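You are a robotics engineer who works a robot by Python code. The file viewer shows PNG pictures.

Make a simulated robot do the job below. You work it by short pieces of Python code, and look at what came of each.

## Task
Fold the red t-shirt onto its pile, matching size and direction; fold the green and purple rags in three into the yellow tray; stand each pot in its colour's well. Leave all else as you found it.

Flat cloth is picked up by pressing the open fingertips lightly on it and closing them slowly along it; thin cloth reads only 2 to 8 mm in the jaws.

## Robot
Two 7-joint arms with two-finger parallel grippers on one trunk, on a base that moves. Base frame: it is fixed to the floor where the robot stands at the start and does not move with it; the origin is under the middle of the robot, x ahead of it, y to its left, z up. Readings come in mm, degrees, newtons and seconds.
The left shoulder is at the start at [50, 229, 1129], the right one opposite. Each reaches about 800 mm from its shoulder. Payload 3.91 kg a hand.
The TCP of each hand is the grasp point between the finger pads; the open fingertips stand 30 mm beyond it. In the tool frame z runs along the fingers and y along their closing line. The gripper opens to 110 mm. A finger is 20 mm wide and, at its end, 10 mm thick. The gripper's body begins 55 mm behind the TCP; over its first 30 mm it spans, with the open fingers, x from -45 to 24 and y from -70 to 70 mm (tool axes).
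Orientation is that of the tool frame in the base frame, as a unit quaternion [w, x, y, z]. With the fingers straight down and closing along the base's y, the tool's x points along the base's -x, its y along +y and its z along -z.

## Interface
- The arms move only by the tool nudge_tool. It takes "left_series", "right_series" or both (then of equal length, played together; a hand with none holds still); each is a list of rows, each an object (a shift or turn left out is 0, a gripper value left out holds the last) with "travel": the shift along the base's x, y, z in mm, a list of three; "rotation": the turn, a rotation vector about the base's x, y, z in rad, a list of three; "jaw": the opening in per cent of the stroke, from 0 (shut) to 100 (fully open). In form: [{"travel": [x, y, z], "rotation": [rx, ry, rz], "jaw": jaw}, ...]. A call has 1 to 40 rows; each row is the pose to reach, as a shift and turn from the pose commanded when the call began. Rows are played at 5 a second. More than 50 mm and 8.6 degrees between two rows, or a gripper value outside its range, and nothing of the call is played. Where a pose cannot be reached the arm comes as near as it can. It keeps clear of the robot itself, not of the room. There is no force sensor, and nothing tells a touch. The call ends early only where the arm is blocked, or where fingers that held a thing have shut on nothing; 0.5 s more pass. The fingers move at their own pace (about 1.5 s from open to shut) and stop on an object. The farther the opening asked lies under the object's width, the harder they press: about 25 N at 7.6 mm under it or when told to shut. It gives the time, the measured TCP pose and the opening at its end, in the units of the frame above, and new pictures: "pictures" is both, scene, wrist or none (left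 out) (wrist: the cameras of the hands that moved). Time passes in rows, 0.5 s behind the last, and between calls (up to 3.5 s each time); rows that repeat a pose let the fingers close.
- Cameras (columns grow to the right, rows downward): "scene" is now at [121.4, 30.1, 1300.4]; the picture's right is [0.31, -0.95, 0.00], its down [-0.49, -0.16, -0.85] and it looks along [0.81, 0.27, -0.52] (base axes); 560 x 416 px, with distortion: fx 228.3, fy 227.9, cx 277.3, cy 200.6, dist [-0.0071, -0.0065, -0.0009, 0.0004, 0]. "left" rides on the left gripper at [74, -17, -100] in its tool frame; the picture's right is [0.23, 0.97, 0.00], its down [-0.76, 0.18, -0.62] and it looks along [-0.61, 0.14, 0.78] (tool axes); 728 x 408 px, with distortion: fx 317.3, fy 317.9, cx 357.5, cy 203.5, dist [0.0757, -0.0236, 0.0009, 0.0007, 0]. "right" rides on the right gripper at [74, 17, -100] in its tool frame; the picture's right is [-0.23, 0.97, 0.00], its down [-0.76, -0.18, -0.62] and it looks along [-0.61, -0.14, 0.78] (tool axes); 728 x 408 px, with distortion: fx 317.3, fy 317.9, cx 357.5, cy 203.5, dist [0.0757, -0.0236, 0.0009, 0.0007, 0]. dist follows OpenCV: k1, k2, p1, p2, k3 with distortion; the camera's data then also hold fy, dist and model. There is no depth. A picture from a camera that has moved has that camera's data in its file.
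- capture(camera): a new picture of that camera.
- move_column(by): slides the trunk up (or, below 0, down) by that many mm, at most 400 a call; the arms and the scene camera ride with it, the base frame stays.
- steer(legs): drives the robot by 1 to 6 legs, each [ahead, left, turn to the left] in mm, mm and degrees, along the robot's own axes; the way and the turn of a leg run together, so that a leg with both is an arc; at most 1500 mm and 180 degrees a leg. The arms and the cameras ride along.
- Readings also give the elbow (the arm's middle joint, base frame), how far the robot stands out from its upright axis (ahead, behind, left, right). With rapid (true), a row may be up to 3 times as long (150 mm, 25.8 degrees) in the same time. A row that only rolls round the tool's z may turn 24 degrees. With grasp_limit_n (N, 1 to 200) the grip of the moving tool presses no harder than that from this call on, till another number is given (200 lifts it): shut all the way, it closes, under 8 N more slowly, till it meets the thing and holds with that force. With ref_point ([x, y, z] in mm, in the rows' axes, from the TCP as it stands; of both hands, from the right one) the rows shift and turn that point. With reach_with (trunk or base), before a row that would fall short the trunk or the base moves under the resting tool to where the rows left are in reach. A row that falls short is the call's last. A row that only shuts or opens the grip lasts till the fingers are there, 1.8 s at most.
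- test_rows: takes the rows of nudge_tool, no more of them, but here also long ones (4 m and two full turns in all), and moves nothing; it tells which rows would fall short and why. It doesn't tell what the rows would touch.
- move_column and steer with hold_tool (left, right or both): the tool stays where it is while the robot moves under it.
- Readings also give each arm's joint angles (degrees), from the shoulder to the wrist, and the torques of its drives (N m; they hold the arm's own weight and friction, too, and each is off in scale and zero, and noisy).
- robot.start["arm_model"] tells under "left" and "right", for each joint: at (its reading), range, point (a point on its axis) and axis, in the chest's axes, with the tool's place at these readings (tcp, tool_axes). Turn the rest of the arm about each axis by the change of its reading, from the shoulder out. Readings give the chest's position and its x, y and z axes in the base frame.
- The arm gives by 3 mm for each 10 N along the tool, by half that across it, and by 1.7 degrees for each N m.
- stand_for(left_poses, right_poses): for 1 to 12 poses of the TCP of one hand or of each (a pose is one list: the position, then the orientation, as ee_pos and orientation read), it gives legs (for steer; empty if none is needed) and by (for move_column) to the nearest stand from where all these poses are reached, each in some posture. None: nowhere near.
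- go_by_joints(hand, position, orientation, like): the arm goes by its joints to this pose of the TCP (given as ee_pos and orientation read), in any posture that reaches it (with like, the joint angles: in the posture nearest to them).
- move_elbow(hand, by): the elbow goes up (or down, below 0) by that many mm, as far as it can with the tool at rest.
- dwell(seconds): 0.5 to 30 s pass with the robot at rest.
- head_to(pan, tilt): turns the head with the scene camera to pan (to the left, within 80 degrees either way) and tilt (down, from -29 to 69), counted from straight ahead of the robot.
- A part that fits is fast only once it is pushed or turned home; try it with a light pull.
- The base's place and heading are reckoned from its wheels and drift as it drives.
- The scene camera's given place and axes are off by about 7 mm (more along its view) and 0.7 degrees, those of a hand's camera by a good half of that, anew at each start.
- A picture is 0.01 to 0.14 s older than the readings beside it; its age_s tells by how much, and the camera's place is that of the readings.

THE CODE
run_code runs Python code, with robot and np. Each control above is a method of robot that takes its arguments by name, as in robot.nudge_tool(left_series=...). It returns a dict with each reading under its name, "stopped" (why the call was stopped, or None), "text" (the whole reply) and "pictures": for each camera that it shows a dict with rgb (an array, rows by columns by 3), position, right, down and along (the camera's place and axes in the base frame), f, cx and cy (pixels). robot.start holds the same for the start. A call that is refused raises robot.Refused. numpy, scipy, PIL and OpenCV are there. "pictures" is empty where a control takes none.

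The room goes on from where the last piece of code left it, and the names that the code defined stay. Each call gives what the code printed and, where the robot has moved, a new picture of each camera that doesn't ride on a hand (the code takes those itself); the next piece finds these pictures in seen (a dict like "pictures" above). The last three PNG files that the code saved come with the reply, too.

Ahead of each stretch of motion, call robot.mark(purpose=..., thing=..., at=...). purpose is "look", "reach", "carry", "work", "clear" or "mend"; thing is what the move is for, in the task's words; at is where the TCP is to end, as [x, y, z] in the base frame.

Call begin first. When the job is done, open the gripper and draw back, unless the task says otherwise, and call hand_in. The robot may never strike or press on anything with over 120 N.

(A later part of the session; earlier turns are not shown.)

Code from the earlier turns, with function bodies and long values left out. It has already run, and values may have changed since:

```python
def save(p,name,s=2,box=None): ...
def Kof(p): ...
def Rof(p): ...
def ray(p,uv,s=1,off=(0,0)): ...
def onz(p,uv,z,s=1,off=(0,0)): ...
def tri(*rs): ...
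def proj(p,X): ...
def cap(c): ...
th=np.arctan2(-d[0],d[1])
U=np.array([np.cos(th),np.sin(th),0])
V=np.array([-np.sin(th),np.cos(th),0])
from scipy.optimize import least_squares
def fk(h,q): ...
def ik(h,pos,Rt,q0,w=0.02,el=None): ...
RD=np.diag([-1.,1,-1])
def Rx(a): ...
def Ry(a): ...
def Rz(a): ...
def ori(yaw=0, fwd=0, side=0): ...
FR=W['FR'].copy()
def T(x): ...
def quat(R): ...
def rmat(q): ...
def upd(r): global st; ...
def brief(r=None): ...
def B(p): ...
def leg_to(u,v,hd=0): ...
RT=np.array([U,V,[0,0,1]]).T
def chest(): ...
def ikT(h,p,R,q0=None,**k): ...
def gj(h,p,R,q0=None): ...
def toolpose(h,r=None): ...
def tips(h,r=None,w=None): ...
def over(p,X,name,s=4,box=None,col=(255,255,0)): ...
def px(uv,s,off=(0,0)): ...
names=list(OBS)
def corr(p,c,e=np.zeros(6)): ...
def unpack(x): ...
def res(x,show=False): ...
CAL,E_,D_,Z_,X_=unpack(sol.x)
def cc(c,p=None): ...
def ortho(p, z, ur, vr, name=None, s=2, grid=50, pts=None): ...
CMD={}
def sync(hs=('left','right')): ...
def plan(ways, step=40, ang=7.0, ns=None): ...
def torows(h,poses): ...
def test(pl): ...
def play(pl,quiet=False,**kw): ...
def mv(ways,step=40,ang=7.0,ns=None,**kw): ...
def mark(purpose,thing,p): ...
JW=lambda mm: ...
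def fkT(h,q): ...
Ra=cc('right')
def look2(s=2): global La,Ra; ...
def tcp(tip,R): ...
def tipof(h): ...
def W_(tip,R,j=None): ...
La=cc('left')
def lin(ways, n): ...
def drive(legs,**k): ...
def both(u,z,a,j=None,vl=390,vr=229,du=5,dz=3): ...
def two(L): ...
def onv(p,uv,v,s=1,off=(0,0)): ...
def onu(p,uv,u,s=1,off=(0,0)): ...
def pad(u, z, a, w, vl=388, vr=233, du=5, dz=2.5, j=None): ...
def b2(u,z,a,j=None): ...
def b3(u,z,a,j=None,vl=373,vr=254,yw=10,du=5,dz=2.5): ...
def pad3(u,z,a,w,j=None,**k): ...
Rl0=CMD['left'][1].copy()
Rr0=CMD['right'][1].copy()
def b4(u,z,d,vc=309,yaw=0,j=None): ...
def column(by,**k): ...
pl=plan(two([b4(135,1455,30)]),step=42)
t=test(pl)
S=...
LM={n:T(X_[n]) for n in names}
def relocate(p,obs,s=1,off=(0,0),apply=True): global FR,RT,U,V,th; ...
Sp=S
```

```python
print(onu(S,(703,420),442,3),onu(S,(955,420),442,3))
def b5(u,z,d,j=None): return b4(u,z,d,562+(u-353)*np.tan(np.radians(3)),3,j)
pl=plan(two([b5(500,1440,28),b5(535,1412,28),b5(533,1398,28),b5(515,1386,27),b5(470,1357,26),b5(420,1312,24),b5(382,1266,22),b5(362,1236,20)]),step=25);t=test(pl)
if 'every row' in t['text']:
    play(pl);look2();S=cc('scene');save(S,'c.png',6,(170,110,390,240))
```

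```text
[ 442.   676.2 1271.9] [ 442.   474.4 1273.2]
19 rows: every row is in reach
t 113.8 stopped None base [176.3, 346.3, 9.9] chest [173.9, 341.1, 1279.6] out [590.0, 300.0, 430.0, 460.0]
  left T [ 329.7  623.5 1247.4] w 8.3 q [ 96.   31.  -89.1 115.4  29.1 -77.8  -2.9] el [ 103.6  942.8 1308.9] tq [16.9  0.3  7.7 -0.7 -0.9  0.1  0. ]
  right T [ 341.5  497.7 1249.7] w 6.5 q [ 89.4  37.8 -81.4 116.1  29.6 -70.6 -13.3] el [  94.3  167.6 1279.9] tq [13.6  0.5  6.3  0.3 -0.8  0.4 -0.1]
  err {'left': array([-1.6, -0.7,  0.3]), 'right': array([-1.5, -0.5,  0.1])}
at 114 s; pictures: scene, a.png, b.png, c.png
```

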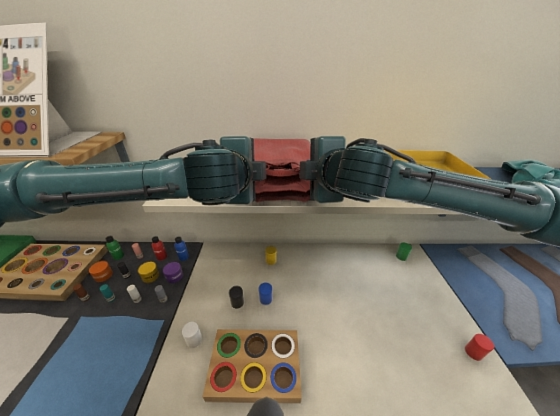

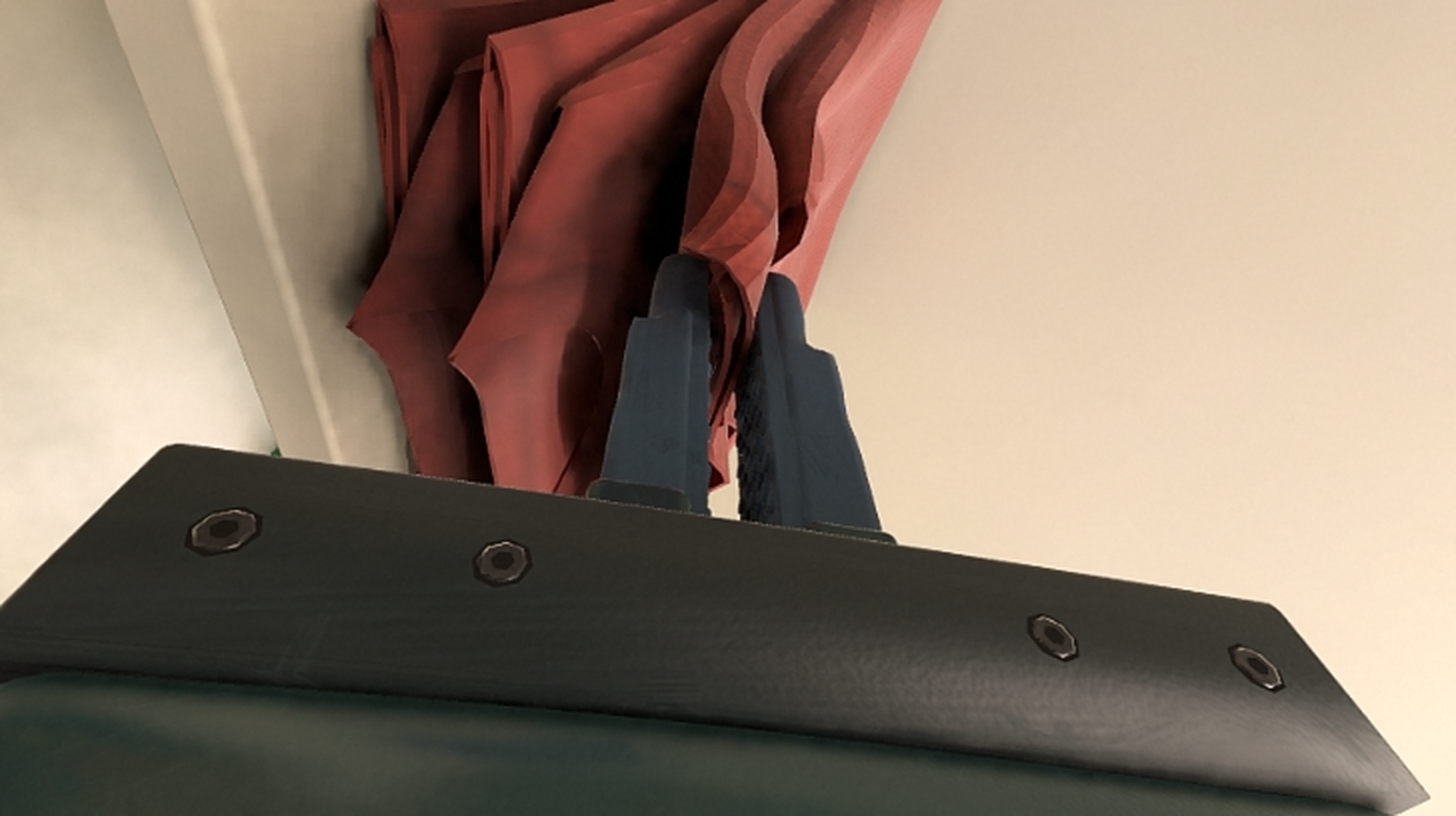

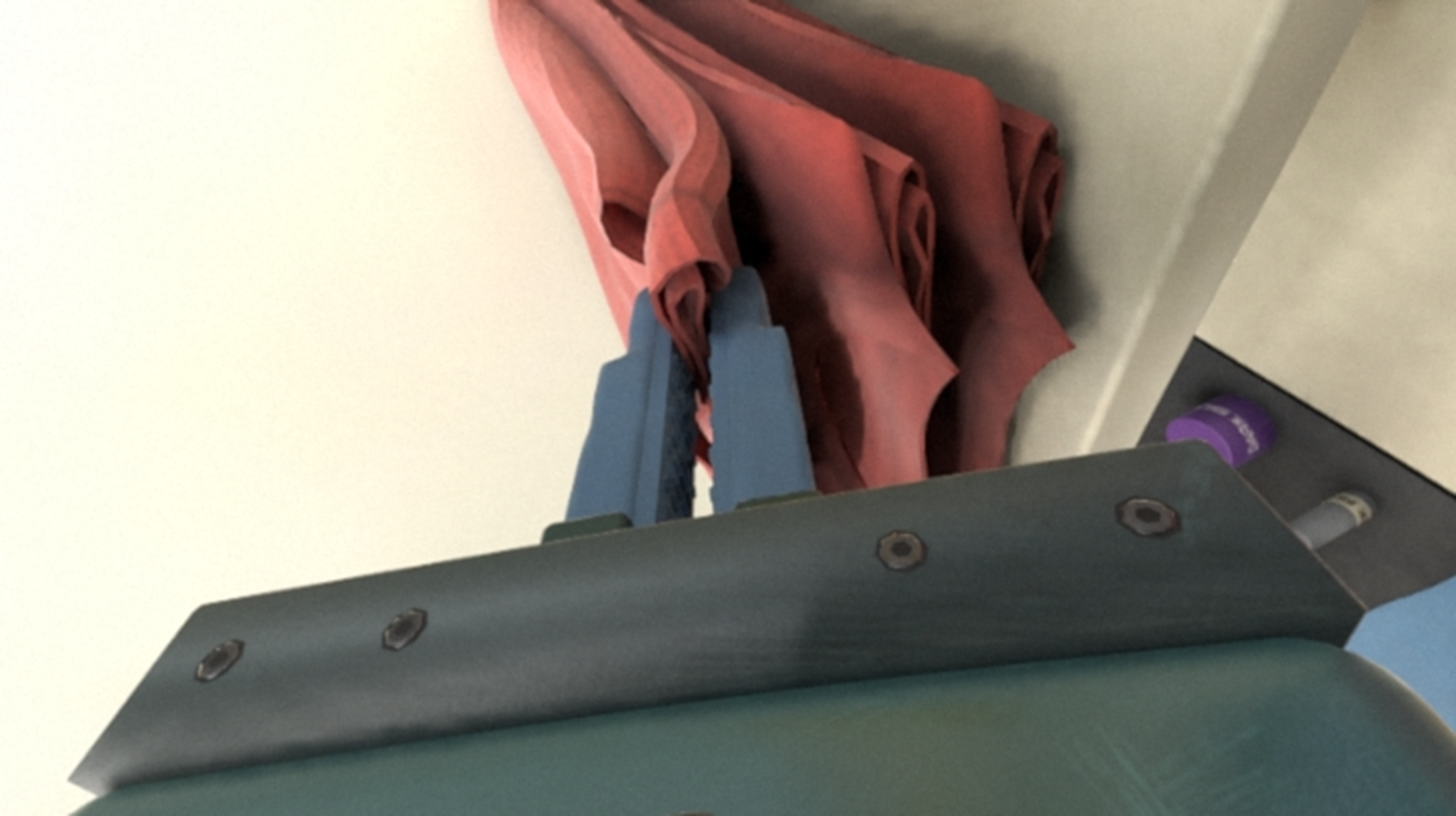

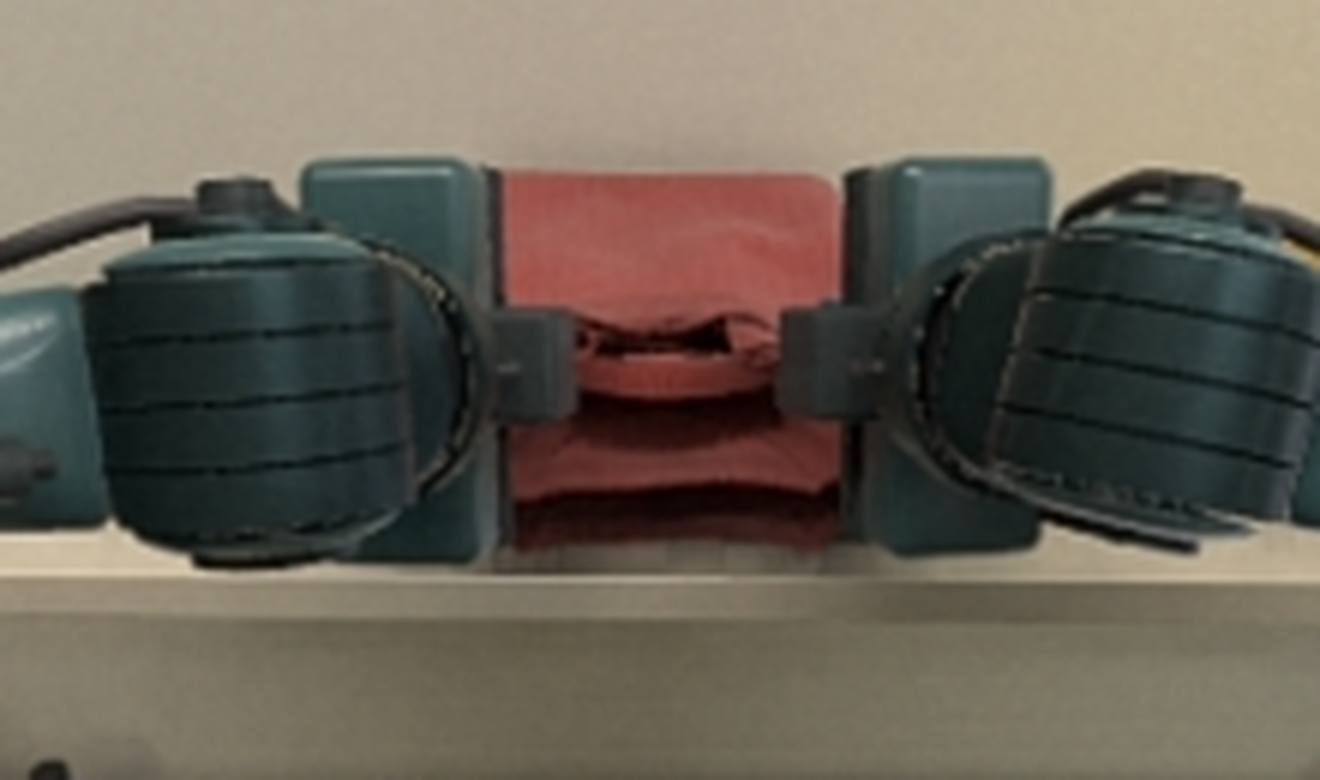

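```python
o=(170,110)
for nm,p,a,b in [('pile neckL',La,(448,358),(525,498)),('pile neckR',Ra,(958,372),(815,492))]:
    X,e=tri(ray(p,a,2),ray(S,b,6,o));print(nm,T(X),e)
print('pile hem L',onv(La,(490,38),662,2),'pile sh L',onv(La,(560,105),660,2),'my hem L',onv(La,(682,248),655,2))
print('pile hem R',onv(Ra,(912,160),472,2),'pile sh R',onv(Ra,(845,122),468,2),'my hem R',onv(Ra,(715,262),468,2))
print('my back R',T(onz(S,(835,182),1233,6,o)),onu(S,(835,182),555,6,o),onu(S,(660,174),552,6,o))
```

```text
pile neckL [ 313.9  612.5 1200.3] [0.3, 0.3]
pile neckR [ 325.9  510.1 1199.2] [1.8, 1.8]
pile hem L [ 335.6  662.  1194.2] pile sh L [ 329.1  660.  1211.2] my hem L [ 315.8  655.  1239.5]
pile hem R [ 346.2  472.  1200. ] pile sh R [ 359.3  468.  1205.2] my hem R [ 339.1  468.  1241.7]
my back R [ 564.8  481.  1233. ] [ 555.   482.3 1236.2] [ 552.   566.8 1240.5]
at 114 s; pictures: none, as the robot has not moved
```

```python
mv(two([b5(356,1220,21)]),ns=[2],quiet=True)
mark("clear","red t-shirt on its pile",[250,625,1250])
mv(two([b5(359,1229,21,JW(28)),b5(356,1231,21,JW(32)),b5(325,1231,21,JW(32)),b5(285,1250,21,JW(36))]),ns=[3,1,4,2])
look2();S=cc('scene');save(S,'c.png',6,(170,110,390,240))
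```

```text
t 117.4 stopped None base [176.3, 346.3, 9.9] chest [173.6, 341.3, 1279.2] out [520.0, 300.0, 430.0, 480.0]
  left T [ 252.6  619.8 1261.6] w 34.9 q [ 98.7  30.9 -86.4 129.3  33.2 -91.1   2.7] el [ 101.6  942.3 1322.1] tq [15.6 -0.4  6.7 -1.3 -0.9 -0.   0. ]
  right T [ 264.   494.2 1264. ] w 34.6 q [ 92.   40.7 -79.3 131.4  33.4 -82.4  -8.1] el [  85.3  155.2 1292. ] tq [12.7 -0.4  5.3 -0.7 -0.9  0.2 -0.1]
  err {'left': array([-1.9, -0.4,  0. ]), 'right': array([-2.1,  0. , -0.1])}
at 118 s; pictures: scene, a.png, b.png, c.png
```

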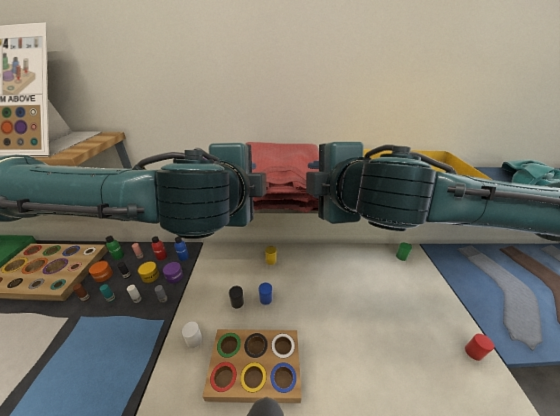

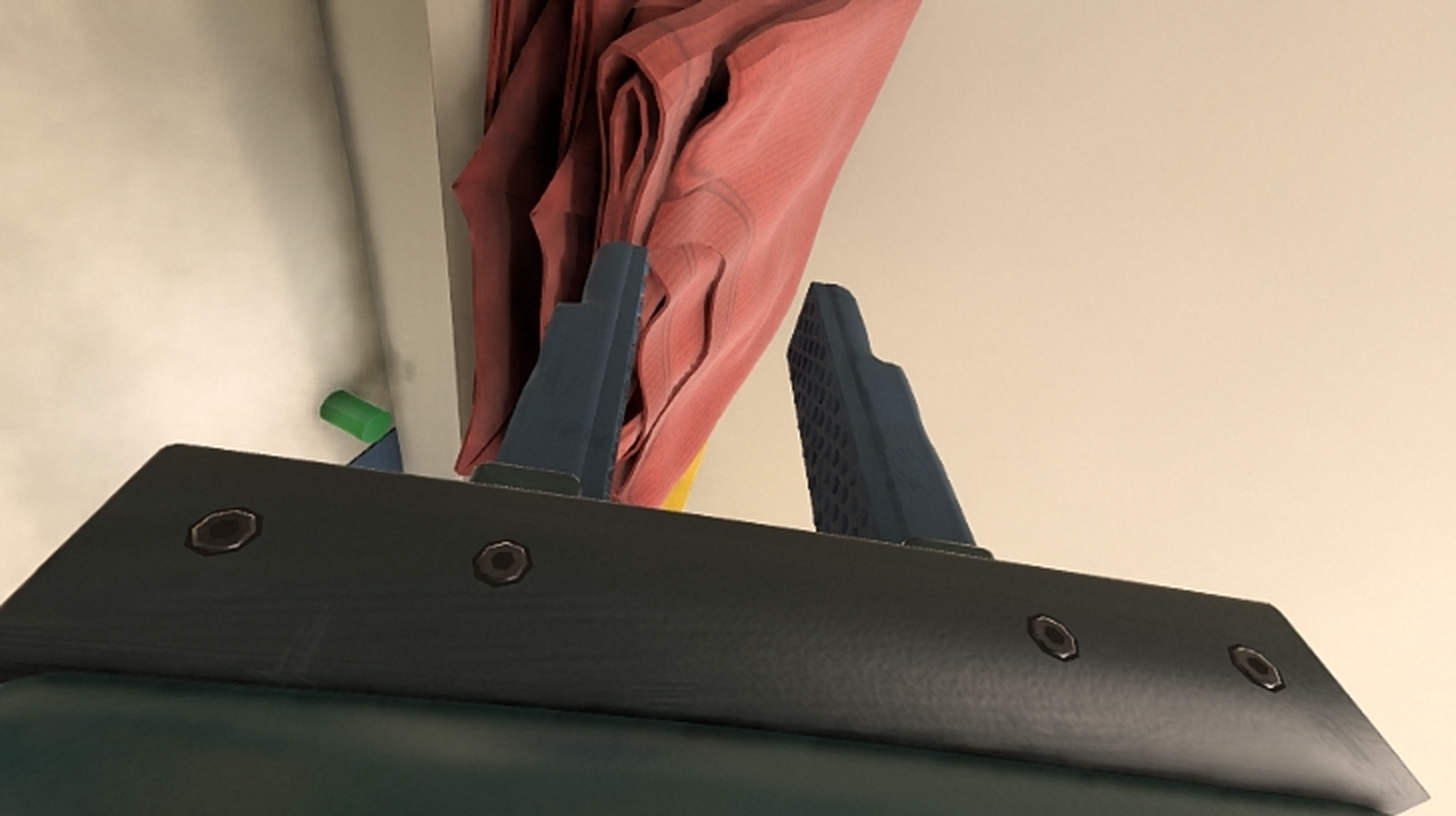

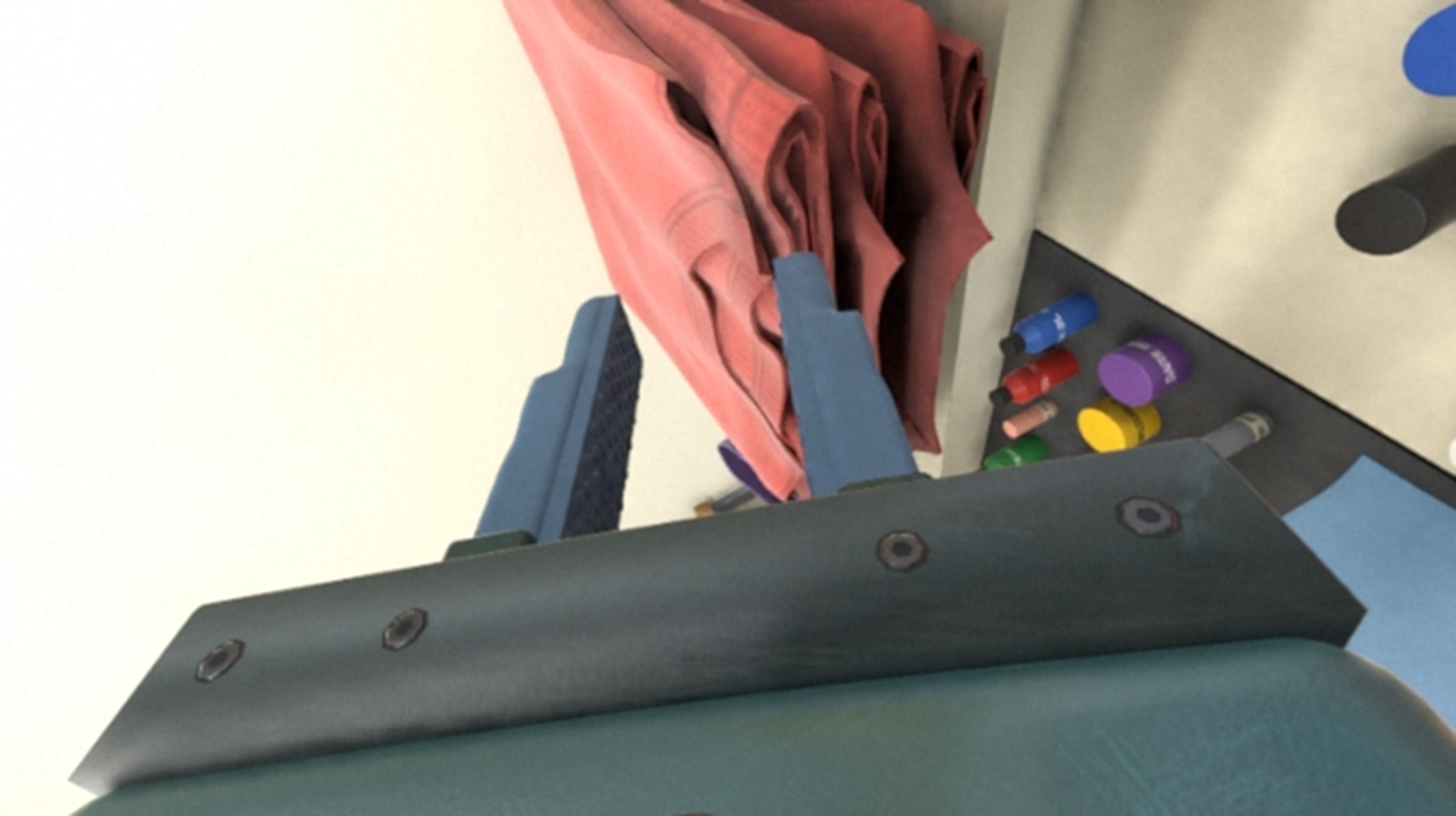

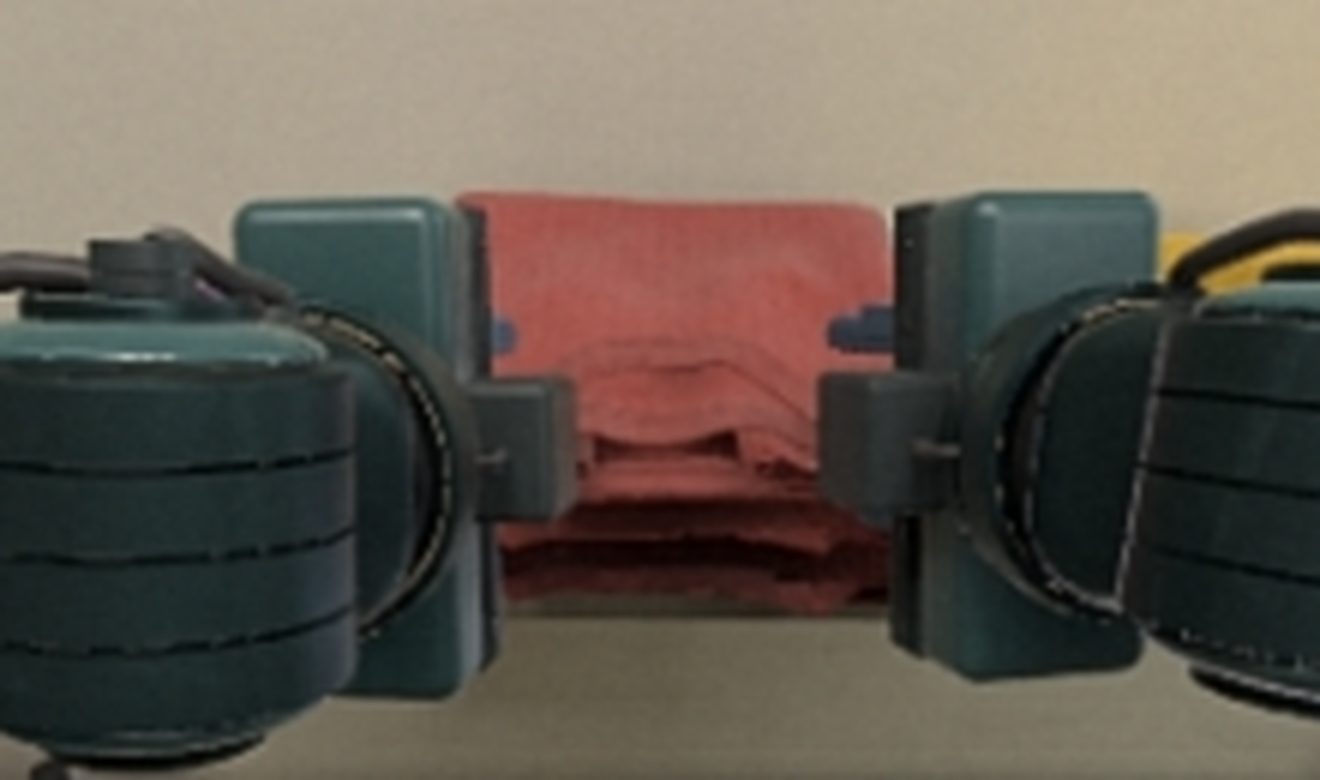

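```python
for nm,p,a,b in [('pile neckL',La,(530,215),(508,548)),('pile neckR',Ra,(903,260),(826,553)),('low neckR',Ra,(992,237),(832,612)),('low neckL',La,(453,186),(512,600))]:
    X,e=tri(ray(p,a,2),ray(S,b,6,o));print(nm,T(X),e)
X,e=tri(ray(La,(460,472),2),ray(Ra,(992,237),2));print(T(X),e)
X,e=tri(ray(La,(453,186),2),ray(Ra,(940,452),2));print(T(X),e)
print('back',T(onz(S,(880,212),1236,6,o)),T(onz(S,(462,195),1240,6,o)))
print('pile hem R',onv(Ra,(868,72),472,2),'my hem R',onv(Ra,(806,103),470,2),'my hem L',onv(La,(618,45),660,2))
```

```text
pile neckL [ 280.6  615.1 1201.2] [0.0, 0.0]
pile neckR [ 286.6  509.9 1198.8] [2.0, 2.0]
low neckR [ 278.2  507.6 1180.4] [1.8, 1.8]
low neckL [ 278.4  614.6 1181.9] [0.1, 0.1]
[ 276.9  506.6 1181.6] [1.8, 1.8]
[ 285.2  610.7 1179.1] [2.4, 2.4]
back [ 511.8  466.3 1236. ] [ 519.9  658.1 1240. ]
pile hem R [ 307.3  472.  1197.5] my hem R [ 303.1  470.  1215.6] my hem L [ 273.8  660.  1222.3]
at 118 s; pictures: none, as the robot has not moved
```

```python
mark("mend","push the pile back to its place",[290,620,1193])
def b6(u,z,d,j=None): return b4(u,z,d,560,2,j)
pl=plan(two([b6(255,1225,17,JW(12)),b6(252,1190,13,0),b6(268,1186,13,0),b6(296,1186,13,0)]),step=25,ns=[2,2,2,5]);t=test(pl)
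if 'every row' in t['text']:
    play(pl);look2();S=cc('scene');save(S,'c.png',6,(170,110,390,240))
```

```text
11 rows: every row is in reach
t 120.2 stopped None base [176.3, 346.3, 9.9] chest [173.2, 341.4, 1280.2] out [520.0, 300.0, 440.0, 470.0]
  left T [ 263.5  621.5 1194.1] w 0.0 q [ 91.4  31.4 -99.6 129.9   9.9 -87.7   9.6] el [ 104.1  944.8 1284. ] tq [15.3 -0.3  6.8  0.3 -1.  -0.2  0. ]
  right T [ 272.2  496.  1197.1] w 0.0 q [ 83.   40.4 -90.8 131.9   7.3 -80.2   0.1] el [  84.5  157.2 1250.1] tq [11.3  0.2  4.9 -0.  -0.8  0.1 -0.1]
  err {'left': array([-1.8, -0.7,  0.4]), 'right': array([-2.4,  0. ,  0.9])}
at 120 s; pictures: scene, a.png, b.png, c.png
```

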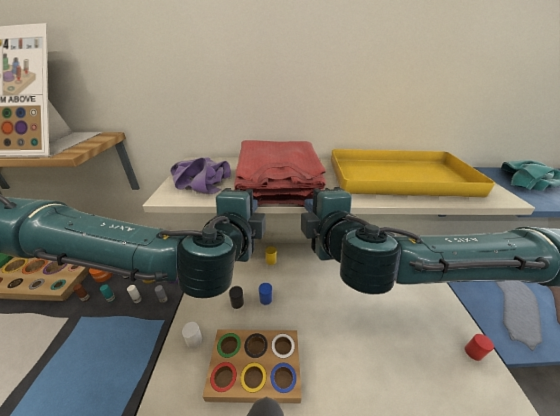

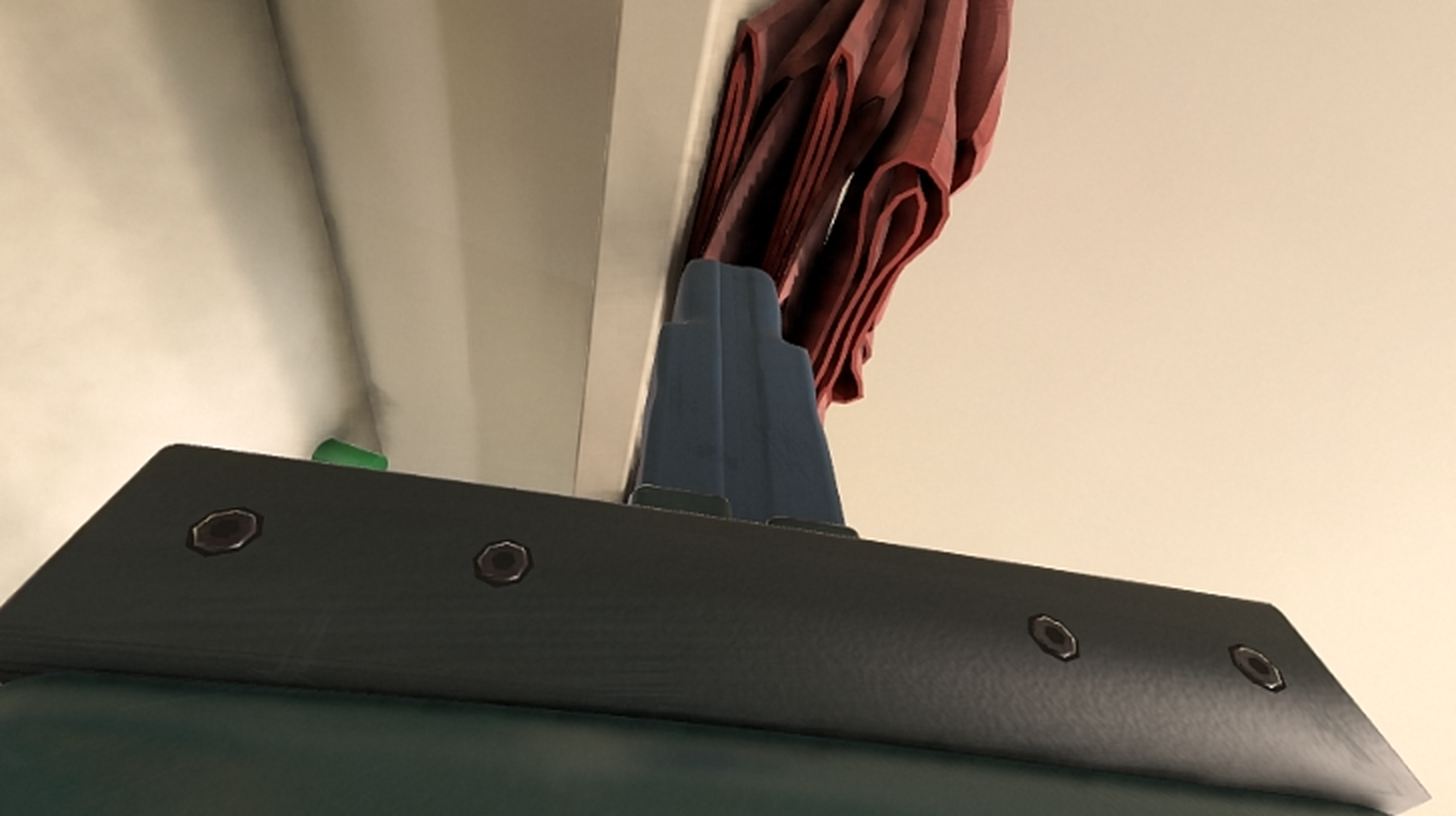

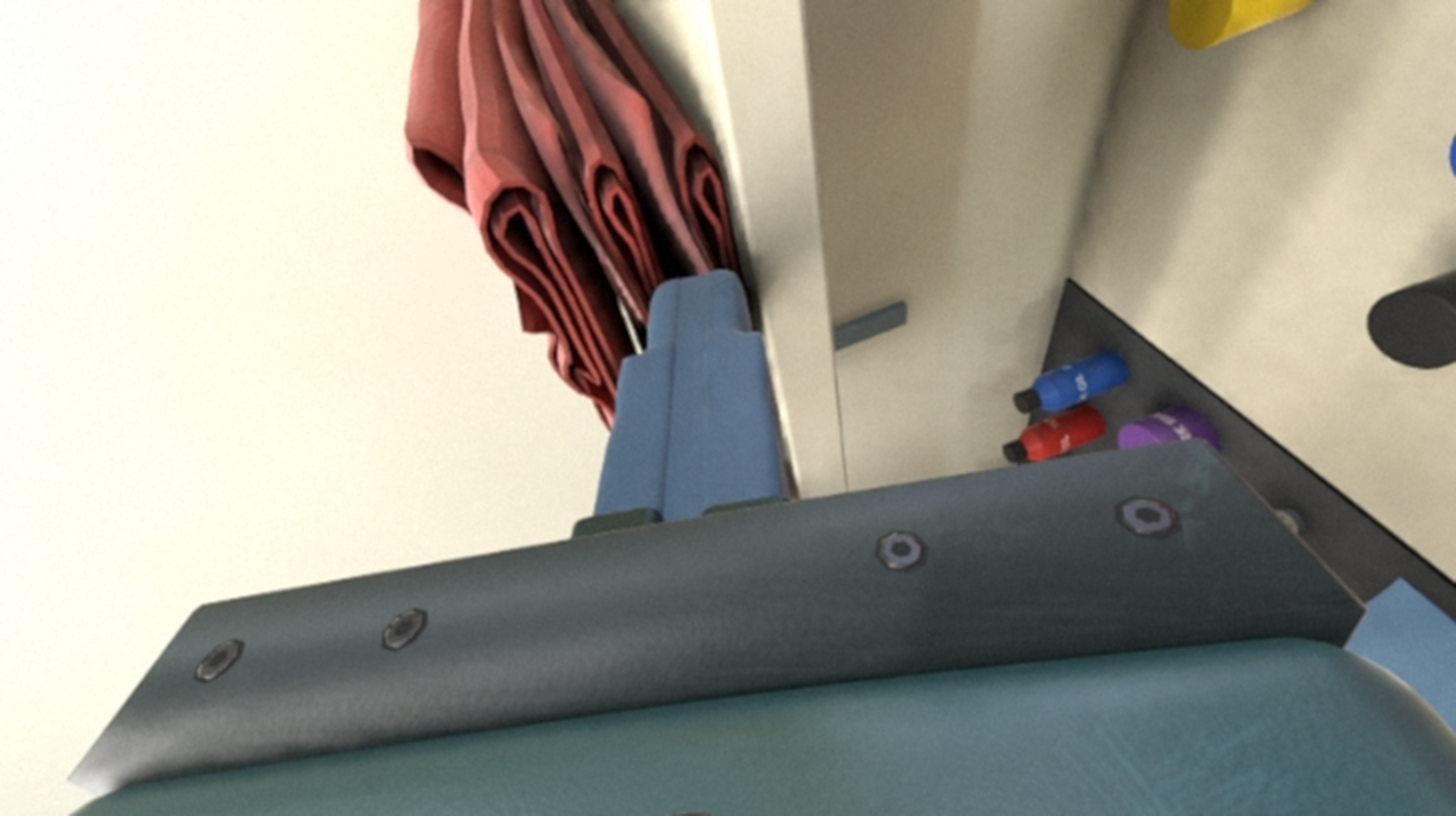

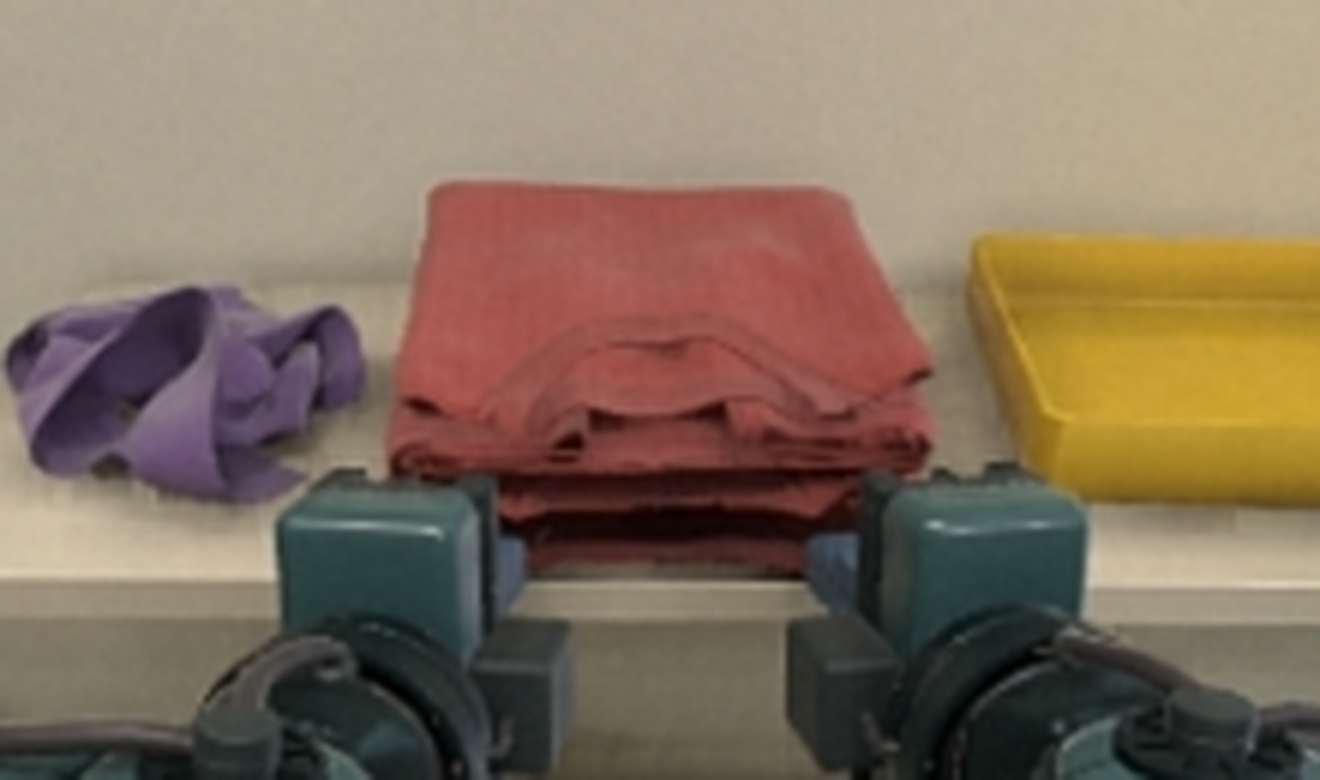

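```python
print(T(onz(S,(520,521),1200,6,o)),T(onz(S,(826,522),1199,6,o)))
print('pile hem R',onv(Ra,(600,160),472,2),'L',onv(La,(842,48),662,2))
save(S,'a.png',16,(245,180,325,215));save(Sp,'b.png',16,(245,180,325,215))
```

```text
[ 301.   613.1 1200. ] [ 303.8  507.8 1199. ]
pile hem R [ 325.9  472.  1199.3] L [ 327.8  662.  1192.9]
at 120 s; pictures: a.png, b.png
```

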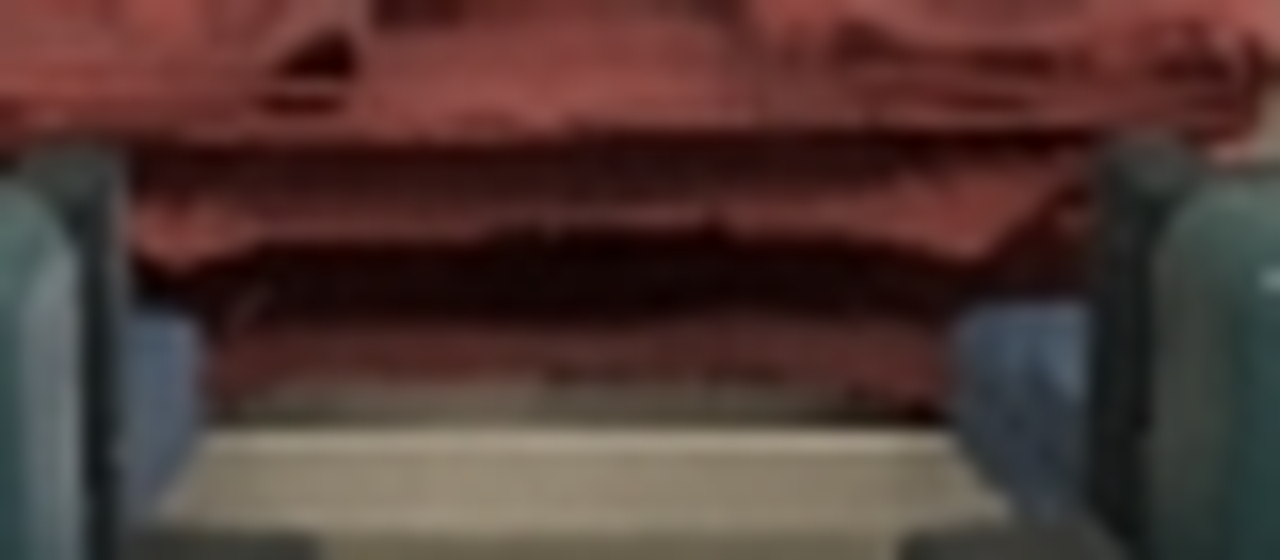

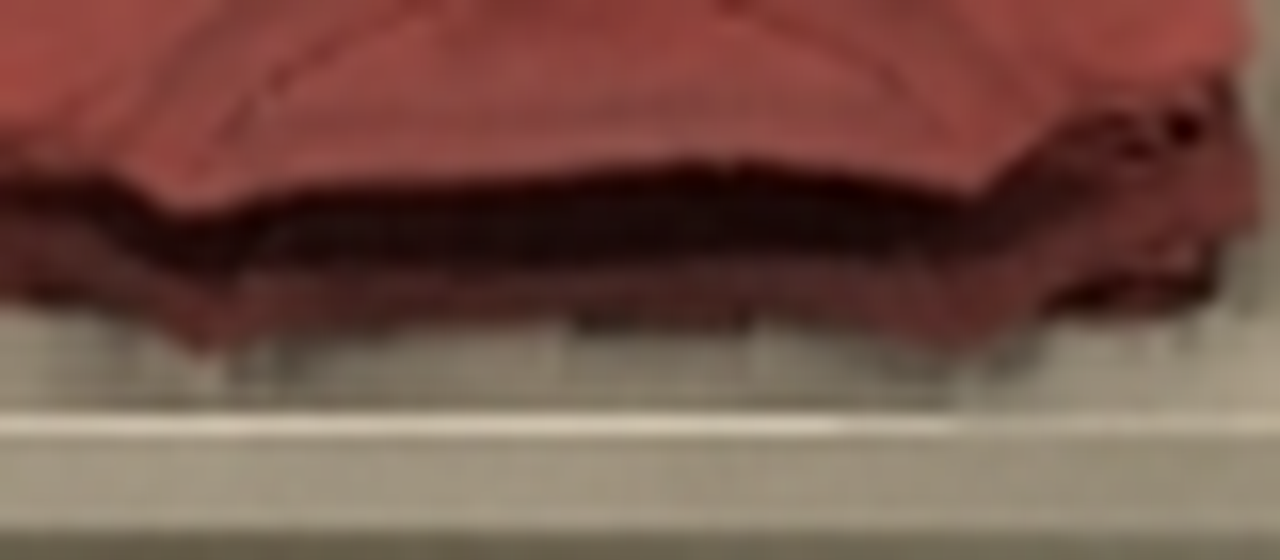

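```python
pL=CMD['left'][0].copy();pR=CMD['right'][0].copy()
mv({'left':[(pL+[13,0,0],None,None),(pL+[-25,0,0],None,None)],'right':[(pR+[19,0,0],None,None),(pR+[-25,0,0],None,None)]},ns=[4,2])
S=cc('scene');save(S,'c.png',6,(160,110,380,240));save(S,'a.png',16,(245,180,325,215))
```

```text
t 121.8 stopped None base [176.3, 346.3, 9.9] chest [173.8, 341.2, 1279.2] out [500.0, 300.0, 430.0, 470.0]
  left T [ 238.6  622.2 1194.1] w 0.0 q [  91.7   30.9 -100.   134.4   10.   -92.6   10.9] el [ 104.5  942.9 1283.9] tq [14.4 -0.4  6.5 -0.2 -1.  -0.1  0. ]
  right T [ 247.6  495.6 1196.1] w 0.0 q [ 83.4  40.4 -91.7 136.6   6.9 -84.9   1.3] el [  84.5  157.2 1250.1] tq [11.6 -0.1  5.2  0.7 -0.9  0.  -0.1]
  err {'left': array([-1.6,  0. ,  0.4]), 'right': array([-2.1, -0.4, -0.1])}
at 122 s; pictures: scene, c.png, a.png
```

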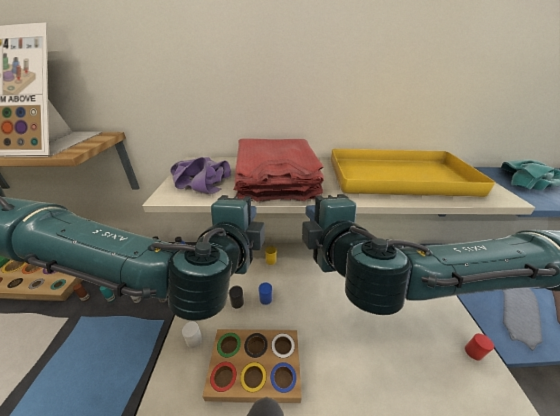

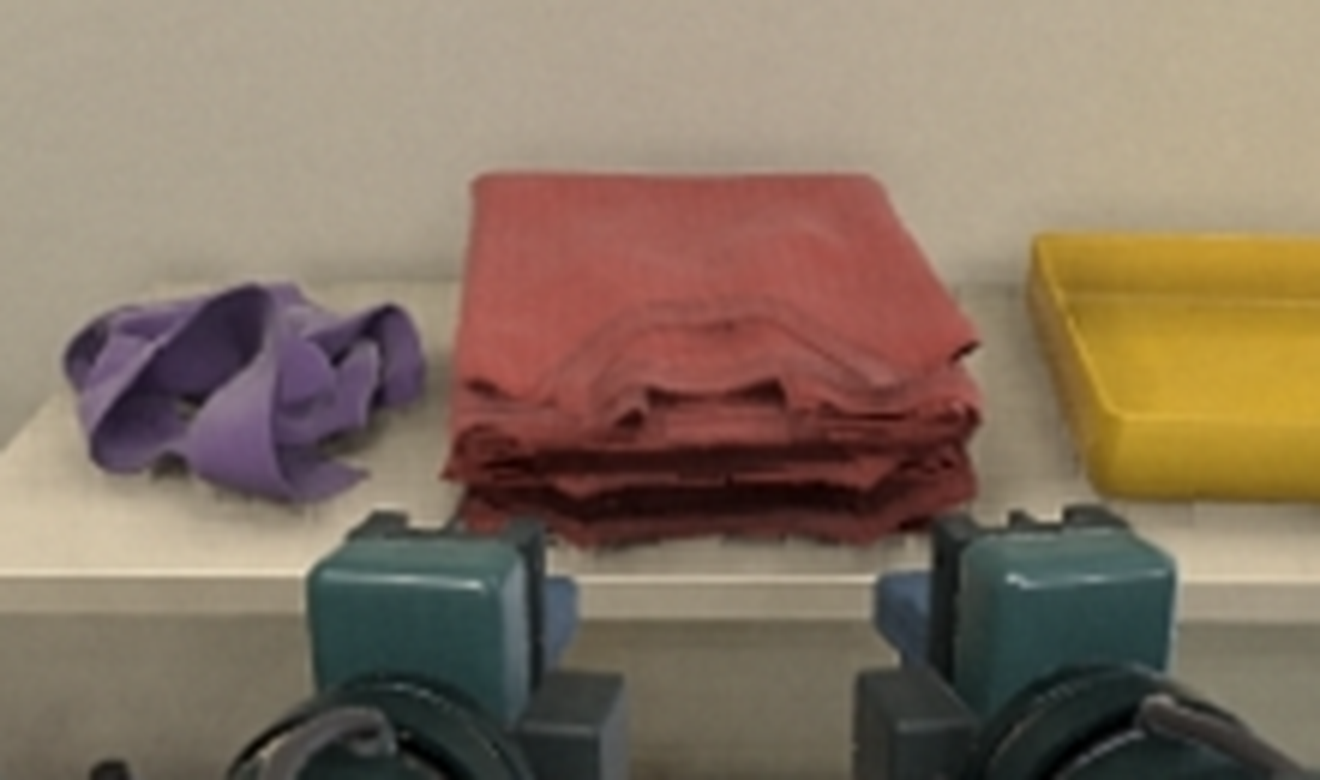

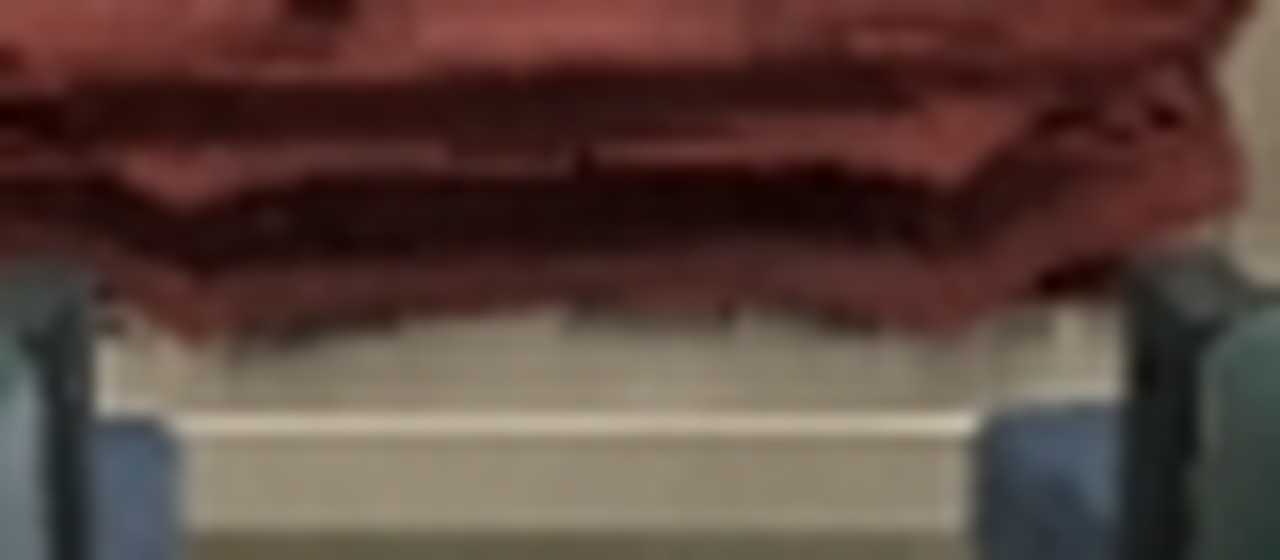

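```python
mark("reach","purple rag",[350,760,1330])
pl=plan({'left':[([250,700,1270],Ry(-60)@Rz(-130)@RD,JW(40)),([345,760,1335],ori(180,38),JW(70))],'right':[([225,420,1150],None,JW(20)),([225,370,1100],ori(90,70),JW(40))]},ang=8);t=test(pl)
if 'every row' in t['text']:
    play(pl);La=cc('left');save(La,'a.png',2.2);S=cc('scene');save(S,'c.png',3)
    ortho(La,1185,(310,590),(640,900),'b.png',4)
```

```text
13 rows: every row is in reach
t 124.8 stopped None base [176.3, 346.3, 9.9] chest [173.8, 341.2, 1278.6] out [590.0, 300.0, 480.0, 550.0]
  left T [ 343.2  759.5 1334.8] w 70.4 q [ 123.5   40.1  -98.4   93.4   86.3  -78.4 -126.8] el [  38.6  984.2 1413.9] tq [17.4 -1.2  6.9 -2.  -0.6  0.5  0.1]
  right T [ 223.4  370.1 1099.9] w 40.1 q [  71.3   61.1 -100.3  141.2   -7.8  -81.1    6.6] el [  -4.6   78.8 1222. ] tq [ 9.9  2.4  4.7  2.7 -0.9 -0.1 -0.2]
  err {'left': array([-1.8, -0.5, -0.2]), 'right': array([-1.6,  0.1, -0.1])}
at 125 s; pictures: scene, a.png, c.png, b.png
```

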